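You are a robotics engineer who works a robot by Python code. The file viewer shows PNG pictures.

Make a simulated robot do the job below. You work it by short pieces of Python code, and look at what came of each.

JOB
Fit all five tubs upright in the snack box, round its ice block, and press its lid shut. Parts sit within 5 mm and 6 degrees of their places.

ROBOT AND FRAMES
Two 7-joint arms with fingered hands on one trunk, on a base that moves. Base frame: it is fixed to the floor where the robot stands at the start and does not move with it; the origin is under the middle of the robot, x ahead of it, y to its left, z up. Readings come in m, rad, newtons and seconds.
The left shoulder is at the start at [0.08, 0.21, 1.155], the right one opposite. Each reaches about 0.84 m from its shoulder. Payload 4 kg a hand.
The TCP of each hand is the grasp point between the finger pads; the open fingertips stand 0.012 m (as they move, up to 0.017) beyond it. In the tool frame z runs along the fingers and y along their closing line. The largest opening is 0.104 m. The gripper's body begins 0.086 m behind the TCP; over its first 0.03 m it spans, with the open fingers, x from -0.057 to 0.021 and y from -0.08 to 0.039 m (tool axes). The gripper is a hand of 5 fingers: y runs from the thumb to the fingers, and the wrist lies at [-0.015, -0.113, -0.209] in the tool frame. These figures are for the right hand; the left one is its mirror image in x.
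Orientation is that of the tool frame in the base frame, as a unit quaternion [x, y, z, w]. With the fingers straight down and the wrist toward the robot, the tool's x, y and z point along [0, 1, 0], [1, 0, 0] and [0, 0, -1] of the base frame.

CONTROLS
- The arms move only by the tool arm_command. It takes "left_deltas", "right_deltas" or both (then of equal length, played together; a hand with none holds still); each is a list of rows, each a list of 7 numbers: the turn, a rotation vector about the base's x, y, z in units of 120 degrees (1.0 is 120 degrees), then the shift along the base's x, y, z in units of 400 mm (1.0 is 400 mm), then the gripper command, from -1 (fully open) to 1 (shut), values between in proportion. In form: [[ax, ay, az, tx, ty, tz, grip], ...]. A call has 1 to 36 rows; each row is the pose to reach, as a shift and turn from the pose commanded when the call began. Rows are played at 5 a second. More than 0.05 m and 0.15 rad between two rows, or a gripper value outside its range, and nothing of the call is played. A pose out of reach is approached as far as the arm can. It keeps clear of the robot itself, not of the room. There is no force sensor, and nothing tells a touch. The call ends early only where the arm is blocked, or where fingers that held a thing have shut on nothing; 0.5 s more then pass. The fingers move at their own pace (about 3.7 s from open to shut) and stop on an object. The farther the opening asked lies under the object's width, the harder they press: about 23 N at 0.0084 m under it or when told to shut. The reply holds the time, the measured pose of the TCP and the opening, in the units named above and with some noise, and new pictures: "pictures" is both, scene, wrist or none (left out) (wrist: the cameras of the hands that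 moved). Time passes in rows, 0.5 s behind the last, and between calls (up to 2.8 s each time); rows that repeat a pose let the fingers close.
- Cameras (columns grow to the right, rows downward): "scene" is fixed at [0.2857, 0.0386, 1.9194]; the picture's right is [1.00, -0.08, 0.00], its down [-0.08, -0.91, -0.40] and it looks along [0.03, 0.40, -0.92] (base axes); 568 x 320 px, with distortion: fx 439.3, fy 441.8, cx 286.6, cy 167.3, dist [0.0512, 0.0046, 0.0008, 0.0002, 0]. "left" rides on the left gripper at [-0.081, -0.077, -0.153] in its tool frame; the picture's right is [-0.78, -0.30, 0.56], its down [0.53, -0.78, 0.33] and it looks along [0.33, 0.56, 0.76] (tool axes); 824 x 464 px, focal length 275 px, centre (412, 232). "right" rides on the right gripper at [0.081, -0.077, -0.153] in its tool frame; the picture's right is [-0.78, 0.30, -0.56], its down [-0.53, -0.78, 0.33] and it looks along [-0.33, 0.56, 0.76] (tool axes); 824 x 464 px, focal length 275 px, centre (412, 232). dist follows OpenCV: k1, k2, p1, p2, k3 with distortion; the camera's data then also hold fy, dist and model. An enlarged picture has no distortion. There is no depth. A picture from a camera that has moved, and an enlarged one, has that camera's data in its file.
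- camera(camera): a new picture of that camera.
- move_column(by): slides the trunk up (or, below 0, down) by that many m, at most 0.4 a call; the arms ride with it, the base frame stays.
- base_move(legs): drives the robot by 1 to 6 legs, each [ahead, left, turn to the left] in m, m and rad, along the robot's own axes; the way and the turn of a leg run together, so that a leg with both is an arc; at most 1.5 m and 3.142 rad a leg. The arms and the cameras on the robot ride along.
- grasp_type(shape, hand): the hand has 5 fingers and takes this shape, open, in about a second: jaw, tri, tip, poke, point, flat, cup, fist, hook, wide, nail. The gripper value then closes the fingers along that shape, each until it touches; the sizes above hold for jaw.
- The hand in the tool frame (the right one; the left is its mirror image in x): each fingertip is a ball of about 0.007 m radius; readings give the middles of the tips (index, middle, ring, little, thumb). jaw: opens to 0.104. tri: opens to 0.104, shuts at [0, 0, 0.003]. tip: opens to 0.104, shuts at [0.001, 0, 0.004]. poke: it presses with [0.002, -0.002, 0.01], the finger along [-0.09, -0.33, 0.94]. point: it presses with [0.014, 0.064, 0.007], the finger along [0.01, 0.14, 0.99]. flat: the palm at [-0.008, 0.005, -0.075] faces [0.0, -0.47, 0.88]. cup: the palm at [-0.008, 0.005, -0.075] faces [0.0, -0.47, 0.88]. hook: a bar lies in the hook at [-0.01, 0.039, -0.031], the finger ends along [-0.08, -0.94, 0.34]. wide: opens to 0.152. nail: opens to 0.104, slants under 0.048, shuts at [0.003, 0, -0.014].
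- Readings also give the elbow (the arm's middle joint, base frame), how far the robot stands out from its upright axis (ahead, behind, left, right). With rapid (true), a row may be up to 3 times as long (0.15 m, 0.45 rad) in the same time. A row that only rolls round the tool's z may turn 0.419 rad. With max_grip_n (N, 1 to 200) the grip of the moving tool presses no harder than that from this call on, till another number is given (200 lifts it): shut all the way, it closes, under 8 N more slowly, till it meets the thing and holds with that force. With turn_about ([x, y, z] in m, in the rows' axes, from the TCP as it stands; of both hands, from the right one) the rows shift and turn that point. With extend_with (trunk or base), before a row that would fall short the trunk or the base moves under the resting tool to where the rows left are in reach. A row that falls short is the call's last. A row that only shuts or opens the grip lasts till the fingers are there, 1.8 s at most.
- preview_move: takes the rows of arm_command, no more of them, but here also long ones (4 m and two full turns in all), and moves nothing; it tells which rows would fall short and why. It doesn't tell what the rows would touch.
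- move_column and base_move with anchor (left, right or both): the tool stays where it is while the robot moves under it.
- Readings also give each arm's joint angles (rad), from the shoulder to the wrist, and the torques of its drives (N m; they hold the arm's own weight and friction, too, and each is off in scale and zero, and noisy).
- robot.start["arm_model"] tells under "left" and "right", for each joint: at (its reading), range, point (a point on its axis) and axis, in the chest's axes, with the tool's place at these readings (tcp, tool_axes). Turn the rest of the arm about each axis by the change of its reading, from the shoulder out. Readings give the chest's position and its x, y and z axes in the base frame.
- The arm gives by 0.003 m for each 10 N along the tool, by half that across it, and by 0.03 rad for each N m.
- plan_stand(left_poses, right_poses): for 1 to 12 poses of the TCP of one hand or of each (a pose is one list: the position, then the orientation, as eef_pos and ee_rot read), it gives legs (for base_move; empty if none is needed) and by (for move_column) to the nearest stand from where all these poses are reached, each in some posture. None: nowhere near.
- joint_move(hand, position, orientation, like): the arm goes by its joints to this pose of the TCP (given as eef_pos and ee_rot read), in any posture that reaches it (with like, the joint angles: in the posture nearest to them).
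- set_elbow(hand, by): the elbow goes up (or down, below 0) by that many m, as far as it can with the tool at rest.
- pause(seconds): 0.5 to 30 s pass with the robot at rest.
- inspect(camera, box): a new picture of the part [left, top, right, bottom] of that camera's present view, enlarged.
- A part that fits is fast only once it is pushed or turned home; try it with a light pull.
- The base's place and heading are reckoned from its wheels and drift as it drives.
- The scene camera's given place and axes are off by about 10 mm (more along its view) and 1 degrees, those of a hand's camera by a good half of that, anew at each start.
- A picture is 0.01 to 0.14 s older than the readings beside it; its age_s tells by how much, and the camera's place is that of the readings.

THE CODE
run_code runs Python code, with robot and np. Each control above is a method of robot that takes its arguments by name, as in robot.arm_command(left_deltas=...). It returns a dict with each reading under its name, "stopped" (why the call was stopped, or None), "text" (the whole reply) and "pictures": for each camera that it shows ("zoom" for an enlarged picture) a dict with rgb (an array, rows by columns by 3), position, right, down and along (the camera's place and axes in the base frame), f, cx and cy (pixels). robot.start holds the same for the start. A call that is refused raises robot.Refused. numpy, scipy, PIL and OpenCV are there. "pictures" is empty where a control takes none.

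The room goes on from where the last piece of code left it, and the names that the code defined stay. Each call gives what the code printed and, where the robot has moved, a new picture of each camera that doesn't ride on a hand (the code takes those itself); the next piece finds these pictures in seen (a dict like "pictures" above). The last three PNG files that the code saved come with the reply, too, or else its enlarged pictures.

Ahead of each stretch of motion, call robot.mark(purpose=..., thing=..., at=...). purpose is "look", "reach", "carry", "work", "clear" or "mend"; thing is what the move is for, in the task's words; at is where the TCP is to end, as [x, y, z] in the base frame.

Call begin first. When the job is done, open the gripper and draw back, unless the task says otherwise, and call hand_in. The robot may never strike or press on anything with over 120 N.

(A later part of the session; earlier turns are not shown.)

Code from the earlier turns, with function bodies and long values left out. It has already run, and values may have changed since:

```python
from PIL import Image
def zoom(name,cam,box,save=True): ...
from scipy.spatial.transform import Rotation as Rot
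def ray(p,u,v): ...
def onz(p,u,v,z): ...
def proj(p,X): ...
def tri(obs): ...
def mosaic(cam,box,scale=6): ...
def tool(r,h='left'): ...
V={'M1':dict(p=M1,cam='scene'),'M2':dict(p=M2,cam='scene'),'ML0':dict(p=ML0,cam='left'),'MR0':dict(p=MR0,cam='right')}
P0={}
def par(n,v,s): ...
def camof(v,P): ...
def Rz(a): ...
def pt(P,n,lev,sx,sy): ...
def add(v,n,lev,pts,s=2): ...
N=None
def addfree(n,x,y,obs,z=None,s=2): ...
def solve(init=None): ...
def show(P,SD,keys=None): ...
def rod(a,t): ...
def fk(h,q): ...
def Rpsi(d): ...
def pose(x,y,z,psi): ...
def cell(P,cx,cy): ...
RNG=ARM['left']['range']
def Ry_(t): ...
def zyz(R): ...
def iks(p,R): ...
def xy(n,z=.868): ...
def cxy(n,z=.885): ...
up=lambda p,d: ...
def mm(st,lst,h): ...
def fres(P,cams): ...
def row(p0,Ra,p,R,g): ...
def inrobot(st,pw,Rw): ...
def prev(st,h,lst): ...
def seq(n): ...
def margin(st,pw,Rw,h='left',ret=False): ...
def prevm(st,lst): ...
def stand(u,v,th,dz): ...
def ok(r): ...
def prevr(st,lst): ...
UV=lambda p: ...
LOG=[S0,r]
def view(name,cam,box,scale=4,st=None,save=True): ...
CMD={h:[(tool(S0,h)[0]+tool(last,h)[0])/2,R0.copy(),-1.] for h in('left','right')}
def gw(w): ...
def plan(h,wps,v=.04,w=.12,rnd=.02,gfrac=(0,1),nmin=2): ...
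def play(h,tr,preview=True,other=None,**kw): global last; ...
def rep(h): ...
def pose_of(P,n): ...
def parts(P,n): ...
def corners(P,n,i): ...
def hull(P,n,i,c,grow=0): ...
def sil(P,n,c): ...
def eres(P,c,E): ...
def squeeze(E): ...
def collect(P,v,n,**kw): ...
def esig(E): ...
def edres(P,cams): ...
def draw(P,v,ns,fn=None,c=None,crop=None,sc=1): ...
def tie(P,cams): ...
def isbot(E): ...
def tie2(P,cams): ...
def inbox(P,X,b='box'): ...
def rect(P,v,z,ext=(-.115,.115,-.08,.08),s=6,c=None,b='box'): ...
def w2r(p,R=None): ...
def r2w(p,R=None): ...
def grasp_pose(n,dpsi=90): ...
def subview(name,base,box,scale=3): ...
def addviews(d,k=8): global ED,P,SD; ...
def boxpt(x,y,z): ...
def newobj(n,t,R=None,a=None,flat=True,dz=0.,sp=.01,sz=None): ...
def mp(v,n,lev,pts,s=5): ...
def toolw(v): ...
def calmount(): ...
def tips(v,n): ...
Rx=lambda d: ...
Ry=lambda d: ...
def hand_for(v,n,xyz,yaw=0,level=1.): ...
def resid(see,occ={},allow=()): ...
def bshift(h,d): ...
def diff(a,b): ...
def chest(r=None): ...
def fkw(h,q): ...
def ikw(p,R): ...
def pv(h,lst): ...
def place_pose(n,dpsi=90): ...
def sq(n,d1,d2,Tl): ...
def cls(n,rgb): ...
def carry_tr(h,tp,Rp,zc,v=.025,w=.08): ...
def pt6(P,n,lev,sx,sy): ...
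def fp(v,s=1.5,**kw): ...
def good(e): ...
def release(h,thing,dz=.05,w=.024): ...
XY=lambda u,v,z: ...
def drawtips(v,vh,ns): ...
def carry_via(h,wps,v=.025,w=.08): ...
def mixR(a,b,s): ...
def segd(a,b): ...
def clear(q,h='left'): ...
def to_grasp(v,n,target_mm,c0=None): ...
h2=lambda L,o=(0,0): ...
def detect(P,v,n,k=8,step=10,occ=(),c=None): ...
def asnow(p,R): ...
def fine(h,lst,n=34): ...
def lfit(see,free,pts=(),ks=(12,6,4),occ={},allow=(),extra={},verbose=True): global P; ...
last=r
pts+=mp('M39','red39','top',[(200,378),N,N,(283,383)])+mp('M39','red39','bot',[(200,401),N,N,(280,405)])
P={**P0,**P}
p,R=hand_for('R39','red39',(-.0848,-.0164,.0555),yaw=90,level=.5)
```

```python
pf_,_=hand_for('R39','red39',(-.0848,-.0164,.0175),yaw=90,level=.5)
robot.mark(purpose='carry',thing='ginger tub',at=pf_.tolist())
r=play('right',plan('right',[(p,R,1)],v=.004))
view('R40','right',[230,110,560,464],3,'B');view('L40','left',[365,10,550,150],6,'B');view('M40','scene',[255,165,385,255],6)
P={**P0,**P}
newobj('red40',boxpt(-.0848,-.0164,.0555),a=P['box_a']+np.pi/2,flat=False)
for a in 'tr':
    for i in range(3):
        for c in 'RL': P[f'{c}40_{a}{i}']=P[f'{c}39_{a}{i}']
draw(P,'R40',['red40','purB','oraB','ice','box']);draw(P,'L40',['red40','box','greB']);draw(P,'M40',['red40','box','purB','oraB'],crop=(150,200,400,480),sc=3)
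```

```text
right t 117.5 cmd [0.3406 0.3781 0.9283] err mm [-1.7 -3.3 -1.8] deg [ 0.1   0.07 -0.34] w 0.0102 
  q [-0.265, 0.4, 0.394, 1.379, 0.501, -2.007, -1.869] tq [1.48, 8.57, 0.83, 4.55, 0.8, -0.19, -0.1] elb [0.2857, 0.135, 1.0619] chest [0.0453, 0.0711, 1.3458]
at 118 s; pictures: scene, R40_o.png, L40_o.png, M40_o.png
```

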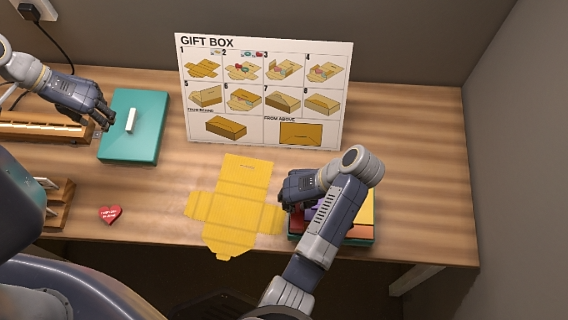

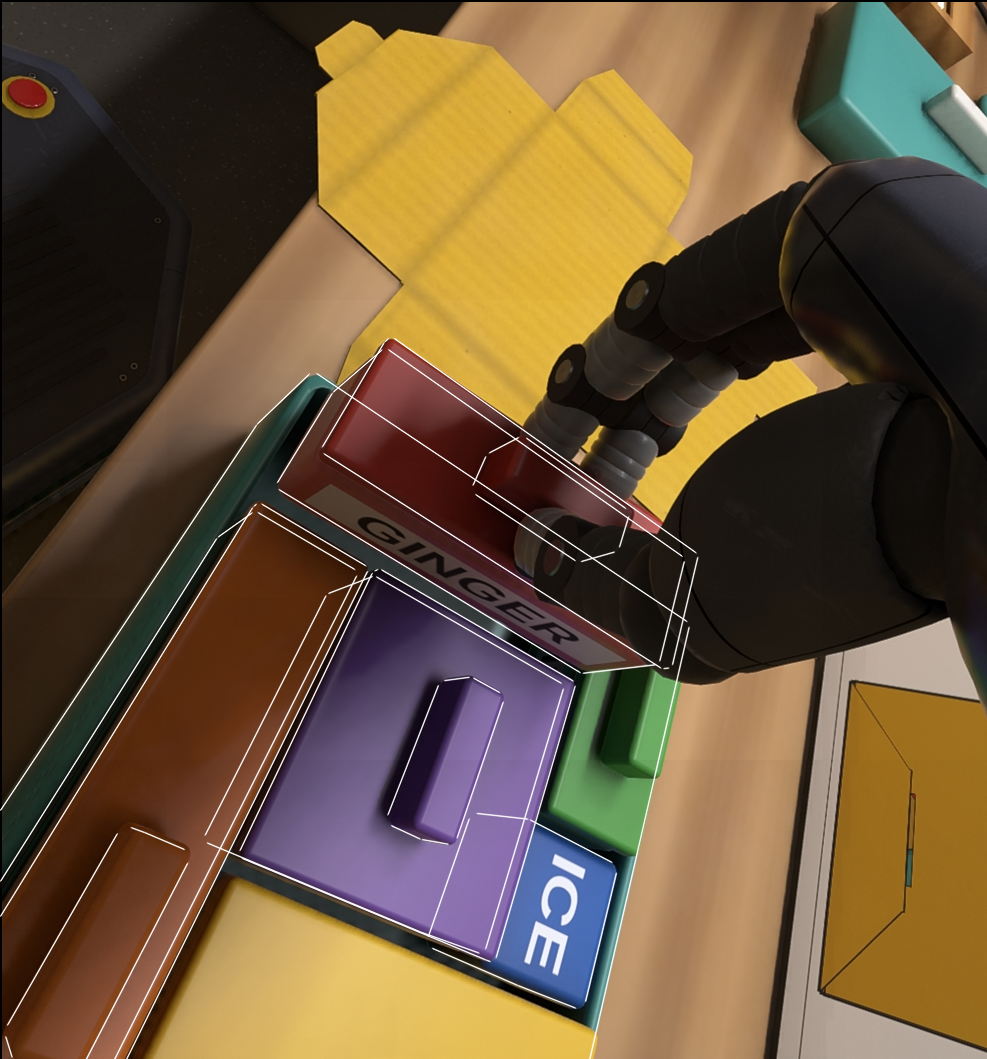

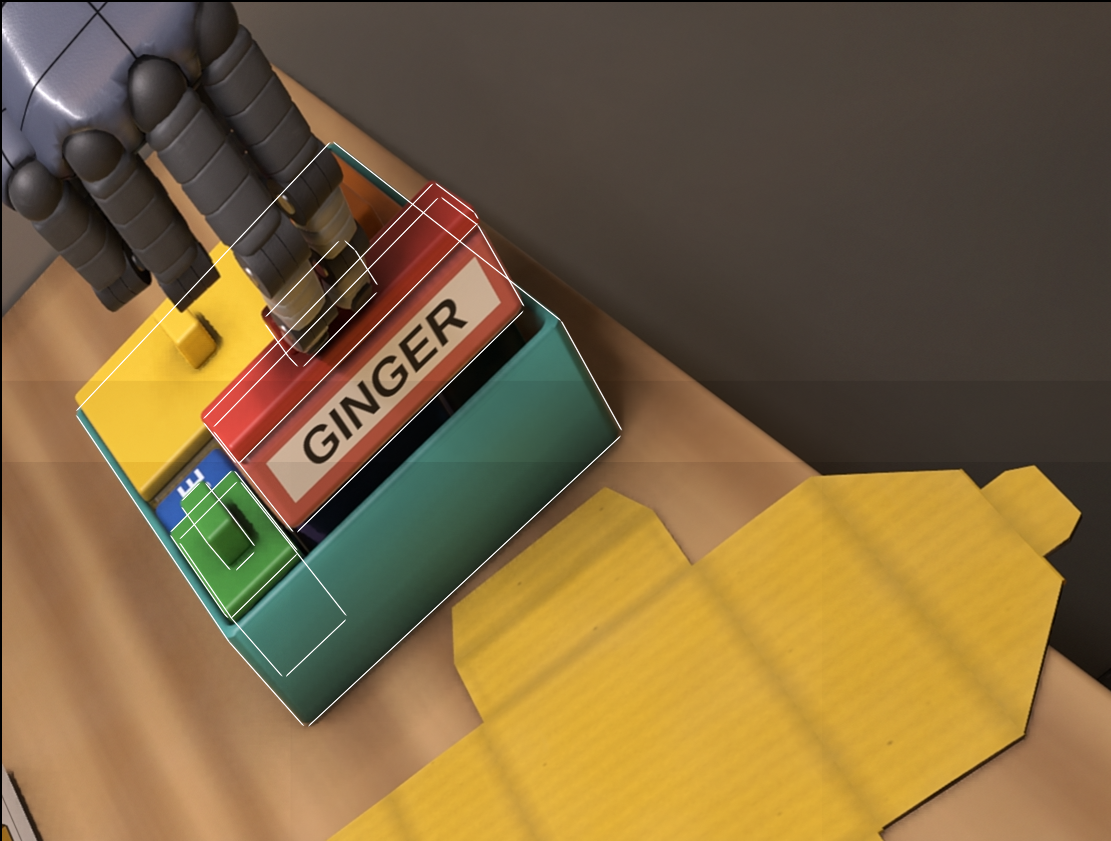

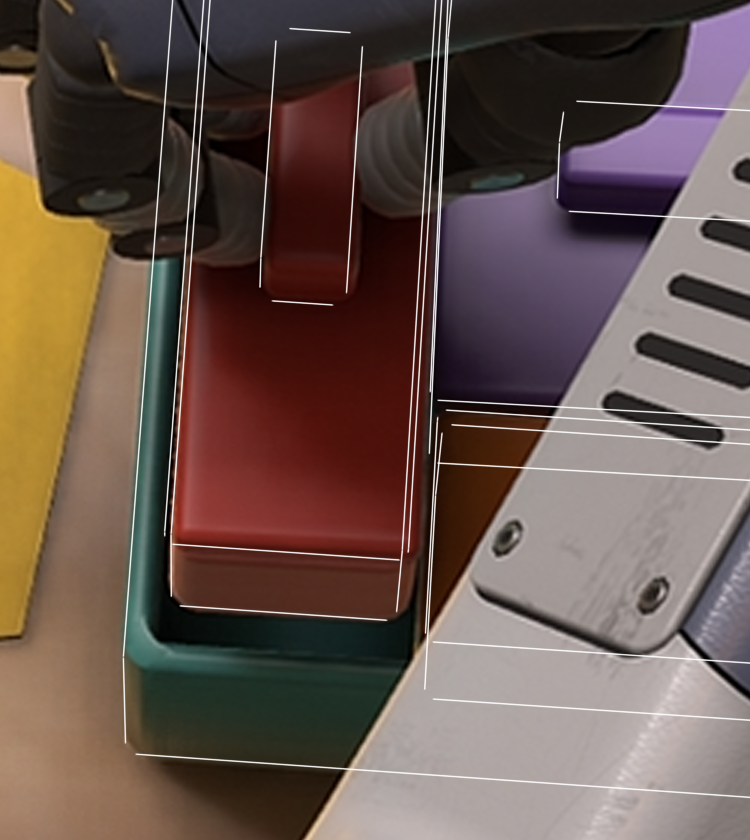

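```python
pts=mp('R40','red40','top',[(390,336),N,N,(320,453)])+mp('R40','red40','bot',[N,N,(584,671),(276,492)])+fp('R40',y6=(401,284),y7=(492,46),y9=(613,70),y8=(693,156),s=6)
pts+=fp('L40',y1=(453,607),y2=(605,487),y5=(484,721),y6=(693,564),y7=(1025,735),s=4)+mp('L40','red40','bot',[(526,307),(292,531),N,N])
pts+=mp('M40','red40','top',[(206.5,381),N,N,(289.5,386)],s=2)+mp('M40','red40','bot',[(206,403),N,N,(287,407)],s=3)
lfit({'R40':['red40','purB','oraB','ice','box'],'L40':['red40','box','greB'],'M40':['red40','box']},['red40'],pts=pts,occ={'box':['red40','purB','oraB','greB','yelB'],'greB':['red40'],'ice':['purB','greB','yelB']})
draw(P,'R40',['red40','purB','oraB','ice','box'],crop=(200,300,720,720),sc=2);draw(P,'L40',['red40','box','greB'],crop=(150,150,650,650),sc=2);draw(P,'M40',['red40','box'],crop=(150,200,400,480),sc=3)
```

```text
edges {('R40', 'red40'): 1, ('R40', 'purB'): 2, ('R40', 'oraB'): 2, ('R40', 'ice'): 3, ('R40', 'box'): 1, ('L40', 'red40'): 2, ('L40', 'box'): 2, ('L40', 'greB'): 2, ('M40', 'red40'): 1, ('M40', 'box'): 2} rms 0.9
red40 xy 0.3409 0.3737 in box mm [-84.73 -16.42  57.01] ± [0.45 0.26 0.26] yaw rel, rx, ry [90.1   1.75 -0.26] ± [0.26 0.96 0.23]
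 cam L40 [1.6 1.7 0.1] [ 0.14 -0.17  0.02]
 cam R40 [ 0.3 -0.3  1.9] [-0.3  -0.05 -0.2 ]
at 118 s; pictures: R40_o.png, L40_o.png, M40_o.png
```

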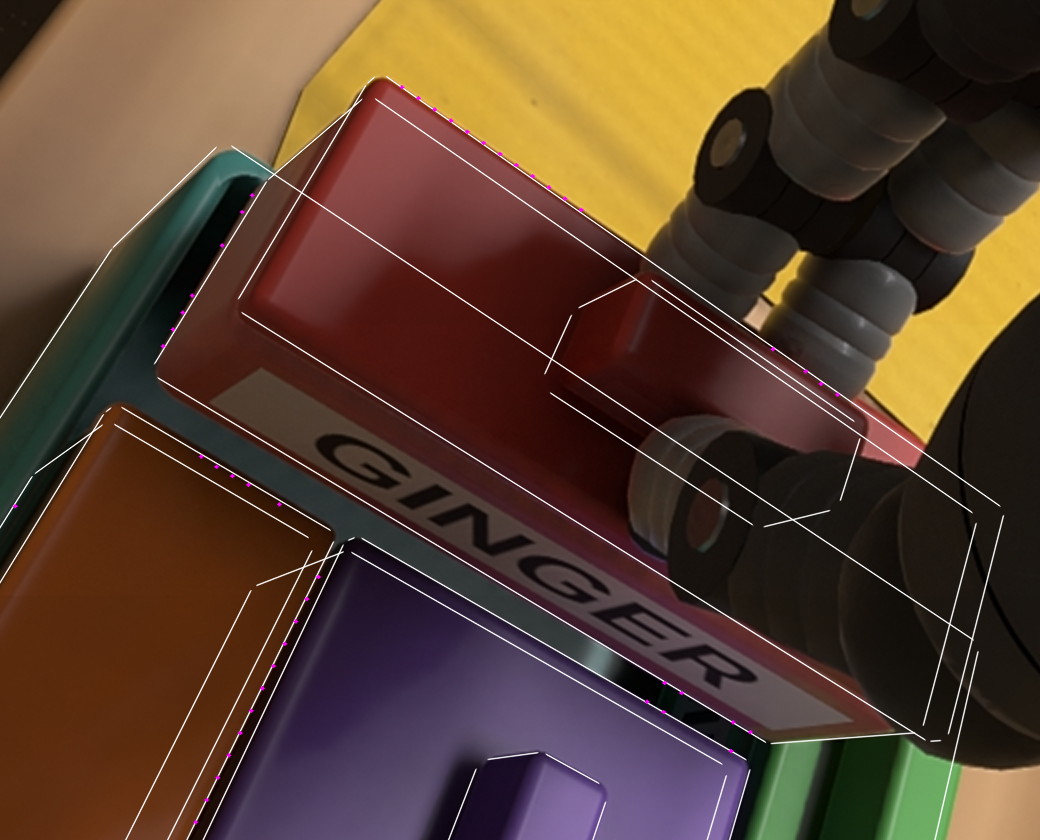

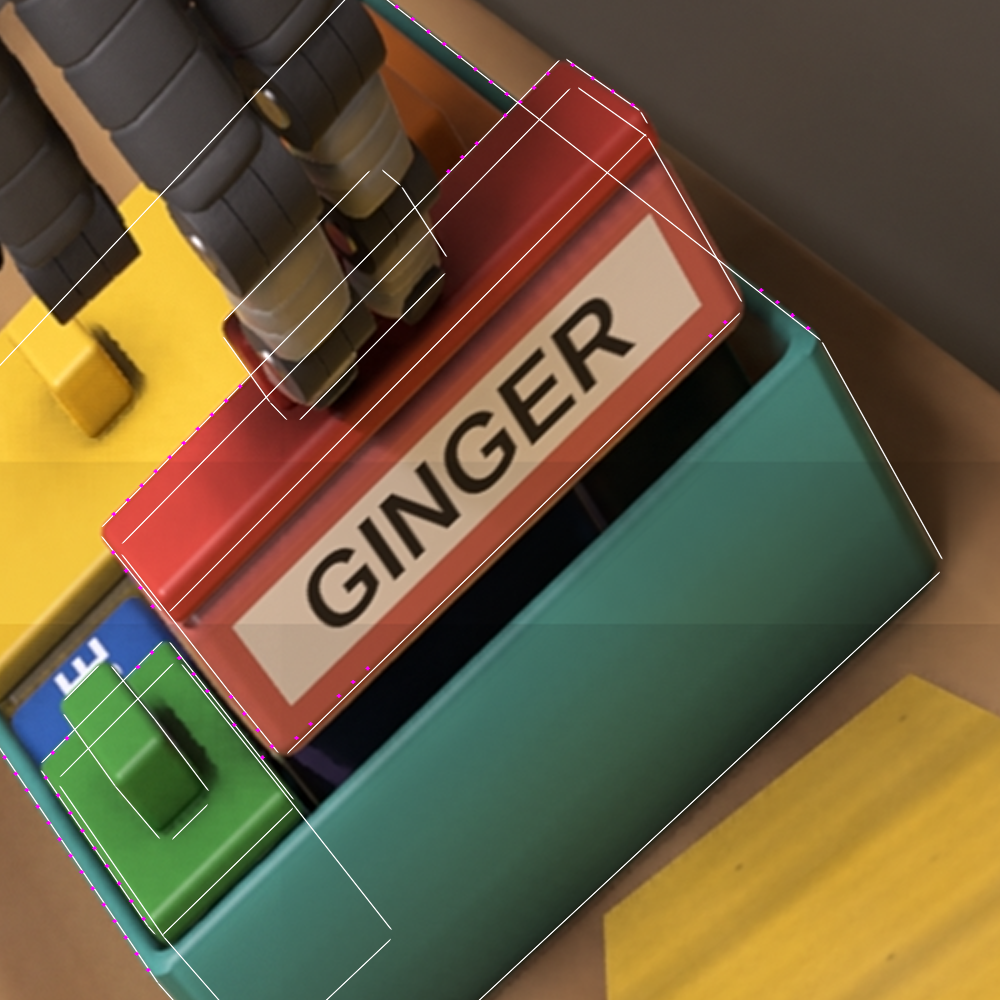

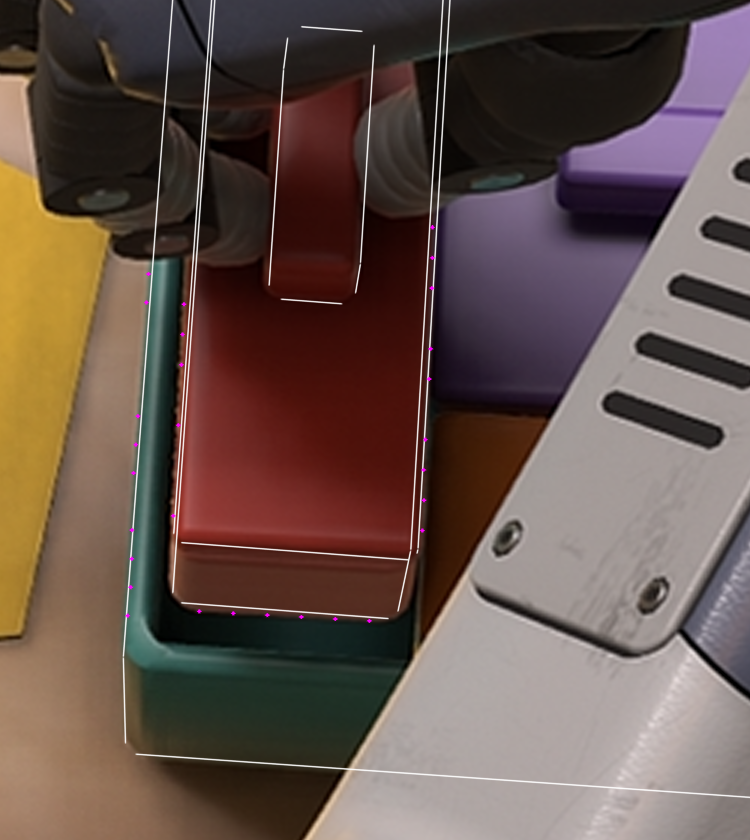

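```python
p,R=hand_for('R40','red40',(-.0849,-.0164,.044),yaw=90,level=.25)
print((p-CMD['right'][0])*1000,np.degrees(Rot.from_matrix(R@CMD['right'][1].T).as_rotvec()))
r=play('right',plan('right',[(p,R,1)],v=.004))
view('R41','right',[230,110,560,464],3,'B');view('L41','left',[365,10,550,150],6,'B');view('M41','scene',[255,165,385,255],6)
P={**P0,**P}
newobj('red41',boxpt(-.0849,-.0164,.044),a=P['box_a']+np.pi/2,flat=False)
for a in 'tr':
    for i in range(3):
        for c in 'RL': P[f'{c}41_{a}{i}']=P[f'{c}40_{a}{i}']
draw(P,'R41',['red41','purB','oraB','ice','box']);draw(P,'L41',['red41','box','greB']);draw(P,'M41',['red41','box','purB','oraB'],crop=(150,200,400,480),sc=3)
```

```text
[ -0.5211   0.1619 -13.0051] [-0.1396 -0.4199 -0.1012]
right t 118.8 cmd [0.3401 0.3783 0.9152] err mm [-3.1 -2.   0.3] deg [ 0.21  0.01 -0.16] w 0.0102 
  q [-0.269, 0.389, 0.387, 1.354, 0.492, -1.97, -1.88] tq [1.61, 8.79, 0.79, 4.84, 0.76, -0.19, -0.08] elb [0.2832, 0.1329, 1.0562] chest [0.0454, 0.071, 1.3458]
at 119 s; pictures: scene, R41_o.png, L41_o.png, M41_o.png
```

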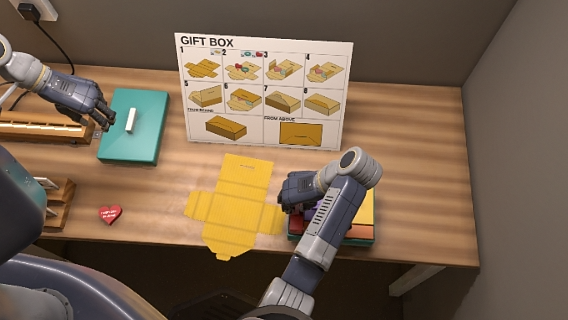

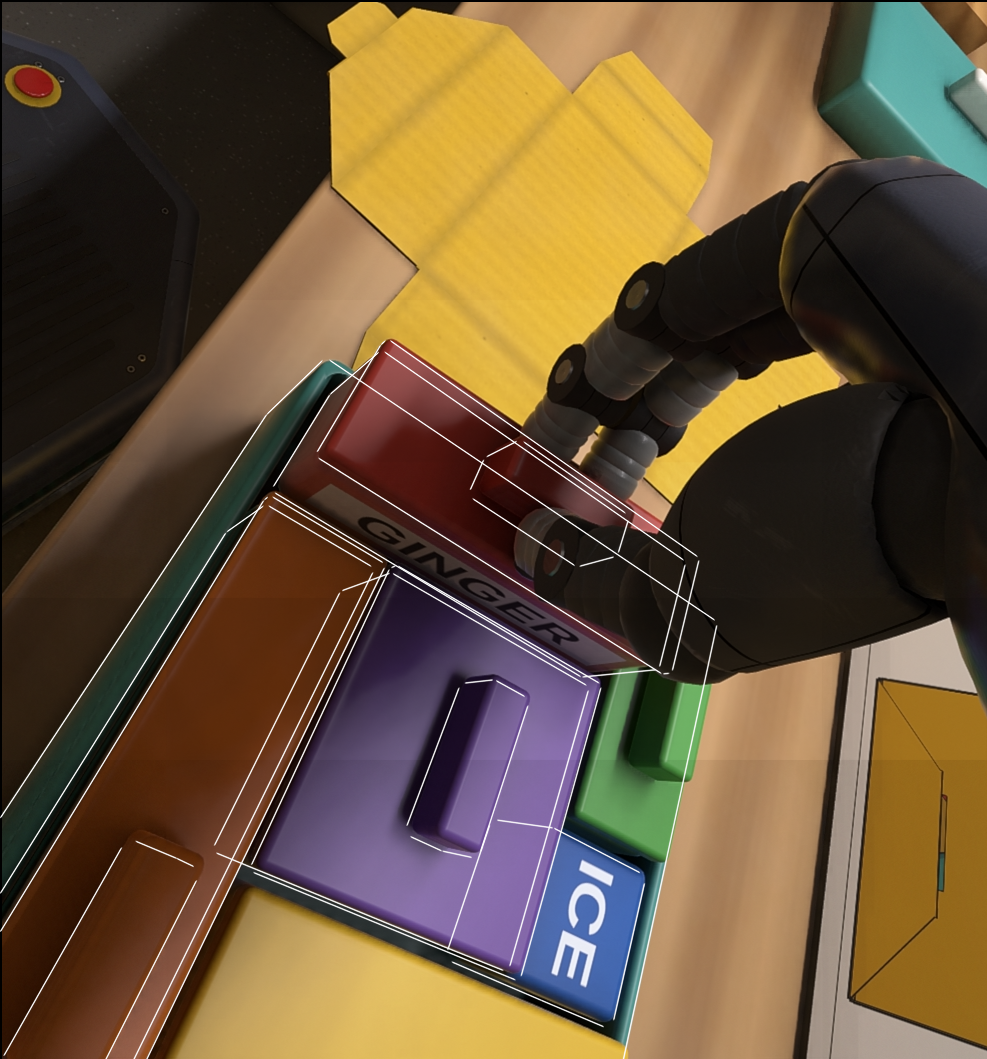

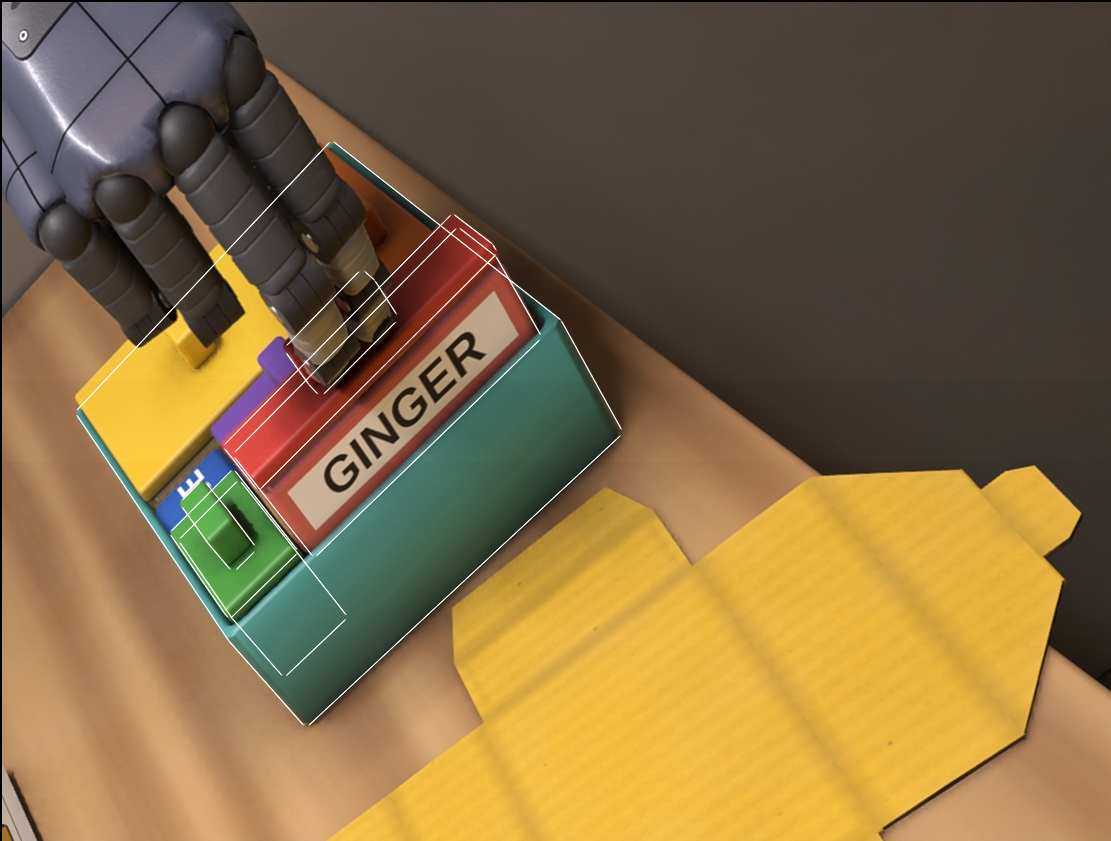

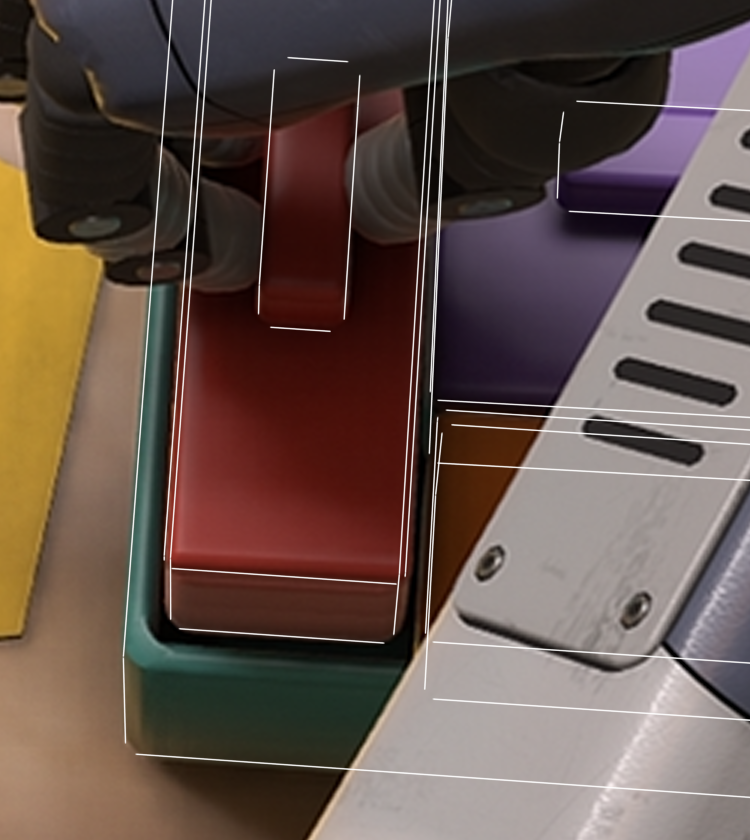

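```python
p=bshift('right',[0,0,-27.6]);R=CMD['right'][1]
r=play('right',plan('right',[(p,R,1)],v=.006))
view('R42','right',[230,110,560,464],3,'B');view('L42','left',[365,10,550,150],6,'B');view('M42','scene',[255,165,385,255],6)
P={**P0,**P}
newobj('redB',boxpt(-.0849,-.0164,.018),a=P['box_a']+np.pi/2,flat=False)
for a in 'tr':
    for i in range(3):
        for c in 'RL': P[f'{c}42_{a}{i}']=P[f'{c}40_{a}{i}']
draw(P,'R42',['redB','purB','oraB','ice','box']);draw(P,'L42',['redB','box','greB']);draw(P,'M42',['redB','box','purB','oraB'],crop=(150,200,400,480),sc=3)
```

```text
right t 120.4 cmd [0.3401 0.3783 0.8876] err mm [-2.6 -2.  -0. ] deg [ 0.21  0.01 -0.16] w 0.0102 
  q [-0.257, 0.374, 0.38, 1.279, 0.483, -1.895, -1.929] tq [0.73, 8.08, 0.32, 3.83, 0.54, -0.02, -0.05] elb [0.2828, 0.1264, 1.0583] chest [0.0451, 0.0707, 1.3459]
at 120 s; pictures: scene, R42_o.png, L42_o.png, M42_o.png
```

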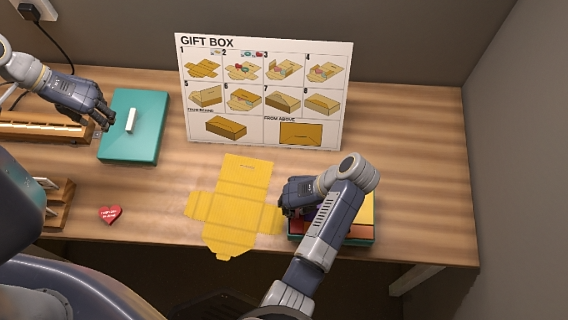

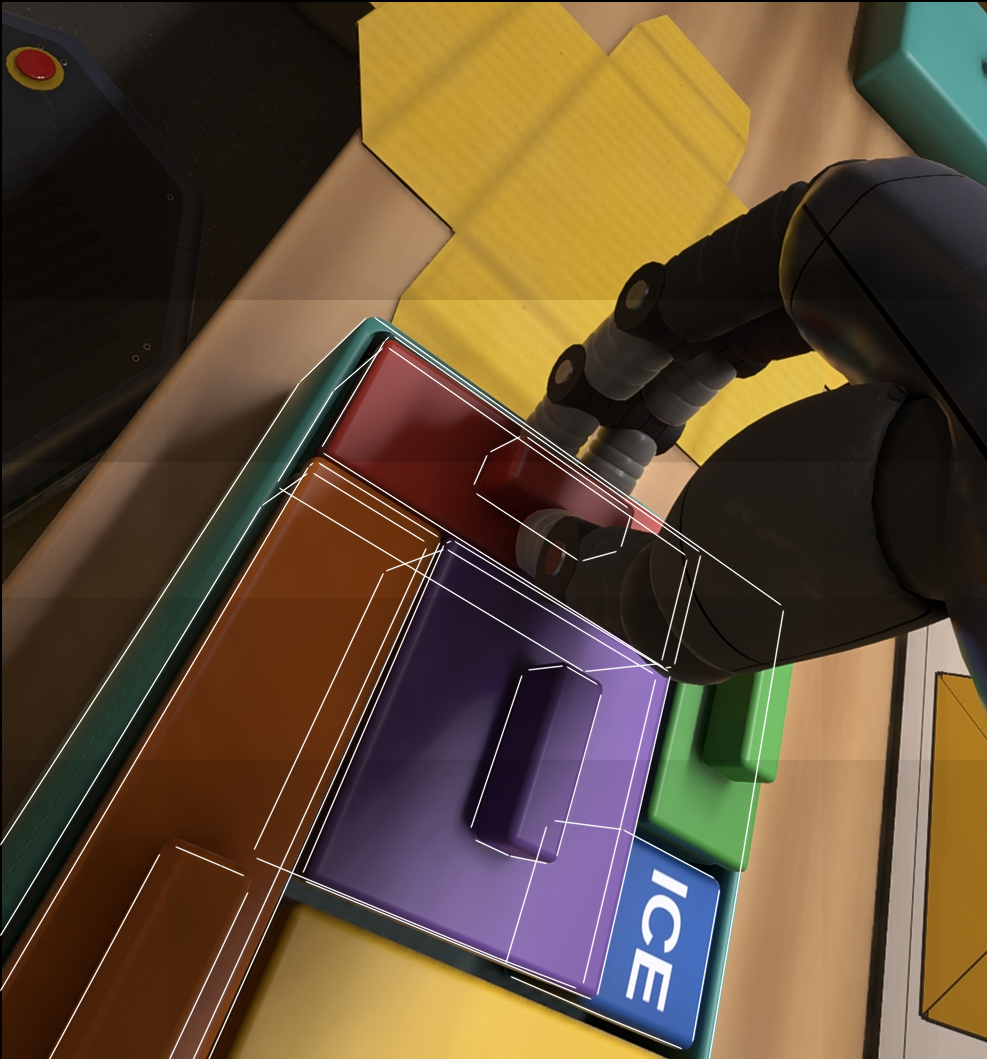

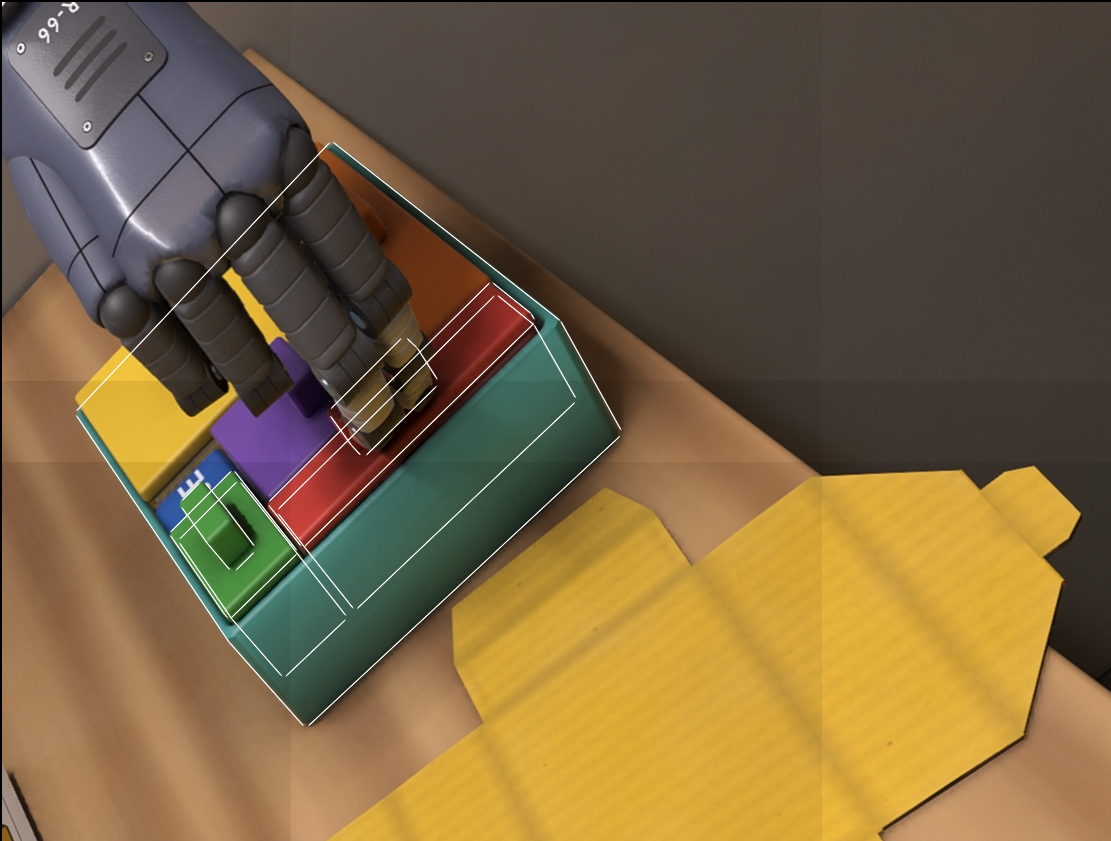

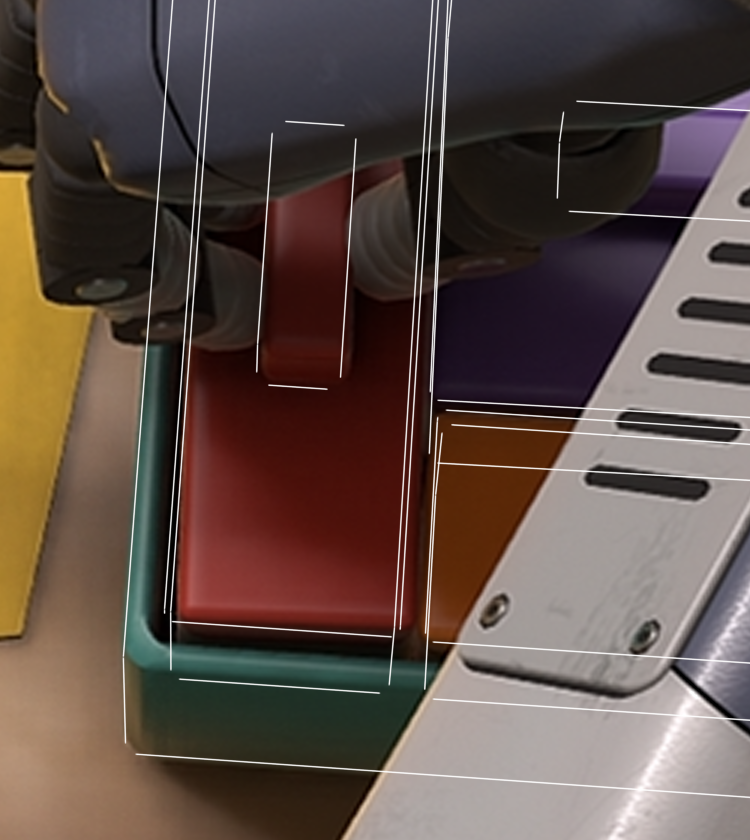

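```python
for v in V:
    if V[v]['cam']=='right' and v[-1]!='b' and 'rd' in V[v]:
        p,R=toolw(v);c=camof(V[v],P);y=UV(R[:,1]);print(v,UV(p).round(3),round(np.degrees(np.arctan2(y[1],y[0]))),UV(R[:,2]).round(2),'cam',UV(c['position']).round(3))
print(RNG)
print(P['B_x'],P['B_y'],P['B_a'])
print(robot.start['arm_model']['right'])
```

```text
R1 [0.431 0.145 1.01 ] 80 [ 0. -0. -1.] cam [0.336 0.08  1.156]
R2 [0.574 0.366 1.01 ] 90 [-0. -0. -1.] cam [0.492 0.286 1.156]
R3 [0.614 0.438 0.892] 90 [-0. -0. -1.] cam [0.532 0.358 1.038]
R4 [0.613 0.44  0.87 ] 90 [-0. -0. -1.] cam [0.531 0.359 1.016]
R5 [0.514 0.449 0.945] 90 [ 0. -0. -1.] cam [0.432 0.368 1.091]
R6 [0.587 0.423 0.888] 77 [ 0.02  0.07 -1.  ] cam [0.486 0.353 1.027]
R7 [0.59  0.425 0.871] 77 [ 0.02  0.07 -1.  ] cam [0.489 0.354 1.01 ]
R8 [0.589 0.423 0.888] 76 [ 0.02  0.07 -1.  ] cam [0.487 0.354 1.028]
R9 [0.405 0.463 0.928] 89 [ 0.01  0.08 -1.  ] cam [0.321 0.372 1.066]
R10 [0.404 0.461 0.891] 90 [ 0.01  0.1  -1.  ] cam [0.321 0.366 1.028]
R11 [0.405 0.464 0.889] 90 [ 0.01  0.1  -1.  ] cam [0.322 0.369 1.026]
R12 [0.558 0.219 0.999] 102 [ 0. -0. -1.] cam [0.495 0.122 1.144]
R14 [0.558 0.219 0.999] 102 [ 0. -0. -1.] cam [0.495 0.122 1.144]
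R15 [0.558 0.219 0.998] 102 [ 0. -0. -1.] cam [0.495 0.122 1.144]
R16 [0.557 0.219 0.999] 102 [ 0. -0. -1.] cam [0.494 0.122 1.144]
R17 [0.558 0.218 0.999] 102 [ 0. -0. -1.] cam [0.495 0.122 1.144]
R18 [0.557 0.219 0.999] 102 [ 0. -0. -1.] cam [0.494 0.122 1.144]
R19 [0.557 0.219 0.999] 102 [ 0. -0. -1.] cam [0.494 0.122 1.144]
R20 [0.558 0.219 0.999] 102 [ 0. -0. -1.] cam [0.495 0.122 1.144]
R21 [0.557 0.219 0.999] 102 [ 0. -0. -1.] cam [0.494 0.122 1.144]
R22 [0.557 0.218 0.999] 102 [ 0. -0. -1.] cam [0.494 0.122 1.144]
R23 [0.557 0.219 0.999] 102 [ 0. -0. -1.] cam [0.494 0.122 1.144]
R24 [0.558 0.219 0.999] 102 [ 0. -0. -1.] cam [0.495 0.122 1.144]
R25 [0.558 0.218 0.999] 102 [ 0. -0. -1.] cam [0.495 0.122 1.145]
R26 [0.558 0.22  0.999] 102 [ 0. -0. -1.] cam [0.495 0.123 1.144]
R27 [0.558 0.219 0.999] 102 [ 0. -0. -1.] cam [0.495 0.123 1.145]
R28 [0.558 0.219 0.999] 102 [ 0. -0. -1.] cam [0.495 0.123 1.145]
R29 [0.557 0.219 0.999] 102 [ 0. -0. -1.] cam [0.494 0.123 1.144]
R30 [0.557 0.219 0.998] 102 [ 0. -0. -1.] cam [0.494 0.122 1.144]
R31 [0.559 0.219 0.998] 102 [ 0. -0. -1.] cam [0.496 0.123 1.144]
R32 [0.557 0.219 0.999] 102 [ 0. -0. -1.] cam [0.494 0.122 1.144]
R33 [0.224 0.418 0.999] 153 [-0.  0. -1.] cam [0.259 0.308 1.145]
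R34 [-0.045  0.509  0.889] 153 [-0.05  0.02 -1.  ] cam [-0.003  0.396  1.029]
R35 [-0.043  0.512  0.869] 153 [-0.05  0.03 -1.  ] cam [-0.001  0.399  1.01 ]
R36 [-0.044  0.512  0.869] 153 [-0.05  0.03 -1.  ] cam [-0.001  0.399  1.01 ]
R37 [-0.043  0.511  0.87 ] 153 [-0.05  0.02 -1.  ] cam [-0.     0.398  1.011]
R38 [-0.042  0.512  0.882] 153 [-0.05  0.03 -1.  ] cam [-0.     0.398  1.023]
R39 [0.266 0.43  0.93 ] -178 [-0.03  0.01 -1.  ] cam [0.355 0.35  1.072]
R40 [0.269 0.43  0.928] -178 [-0.02  0.   -1.  ] cam [0.357 0.351 1.071]
R41 [0.266 0.43  0.915] -178 [-0.02  0.   -1.  ] cam [0.353 0.352 1.059]
R42 [0.268 0.43  0.889] -178 [-0.01  0.   -1.  ] cam [0.355 0.351 1.033]
[[-1.8675  1.8675]
 [-1.1519  2.1642]
 [-2.5656  2.5656]
 [ 0.0349  2.5656]
 [-2.8623  2.8623]
 [-2.0071  2.0071]
 [-3.002   3.002 ]]
0.0007977523233163821 0.0015453864234305091 -0.0058951113701941164
{'at': [-0.85661, 1.17635, 0.34592, 1.61722, -0.76603, -2.01219, 0.02025], 'range': [[-1.8675, 1.8675], [-1.15192, 2.16421], [-2.56563, 2.56563], [0.03491, 2.56563], [-2.86234, 2.86234], [-2.00713, 2.00713], [-3.00197, 3.00197]], 'point': [[0.078, -0.2122, 0.0698], [0.0782, -0.2121, -0.0002], [0.1326, -0.1492, -0.0345], [0.2499, -0.0036, -0.1322], [0.2818, -0.0159, -0.0402], [0.3762, -0.0124, 0.1405], [0.4185, -0.0124, 0.0847]], 'axis': [[0.0016, 0.0018, -1.0], [0.7556, -0.655, 0.0], [0.6053, 0.6983, -0.382], [0.6261, -0.7141, -0.3133], [0.4629, 0.0171, 0.8862], [0.0162, -0.9998, 0.0108], [0.6035, 0.0011, -0.7973]], 'slides': [False, False, False, False, False, False, False], 'tcp': [0.4902, 0.0029, -0.0684], 'tool_axes': [[0.0, 1.0, 0.0015], [1.0, 0.0, 0.0021], [0.0021, 0.0015, -1.0]]}
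at 120 s; pictures: none, as the robot has not moved
```

```python
view('M43','scene',[20,60,220,200],5);view('L43','left',[0,0,824,464],1.5,'B');Image.fromarray(V['R21']['p']['rgb']).save('a.png')
```

```text
at 120 s; pictures: M43.png, L43.png, a.png
```

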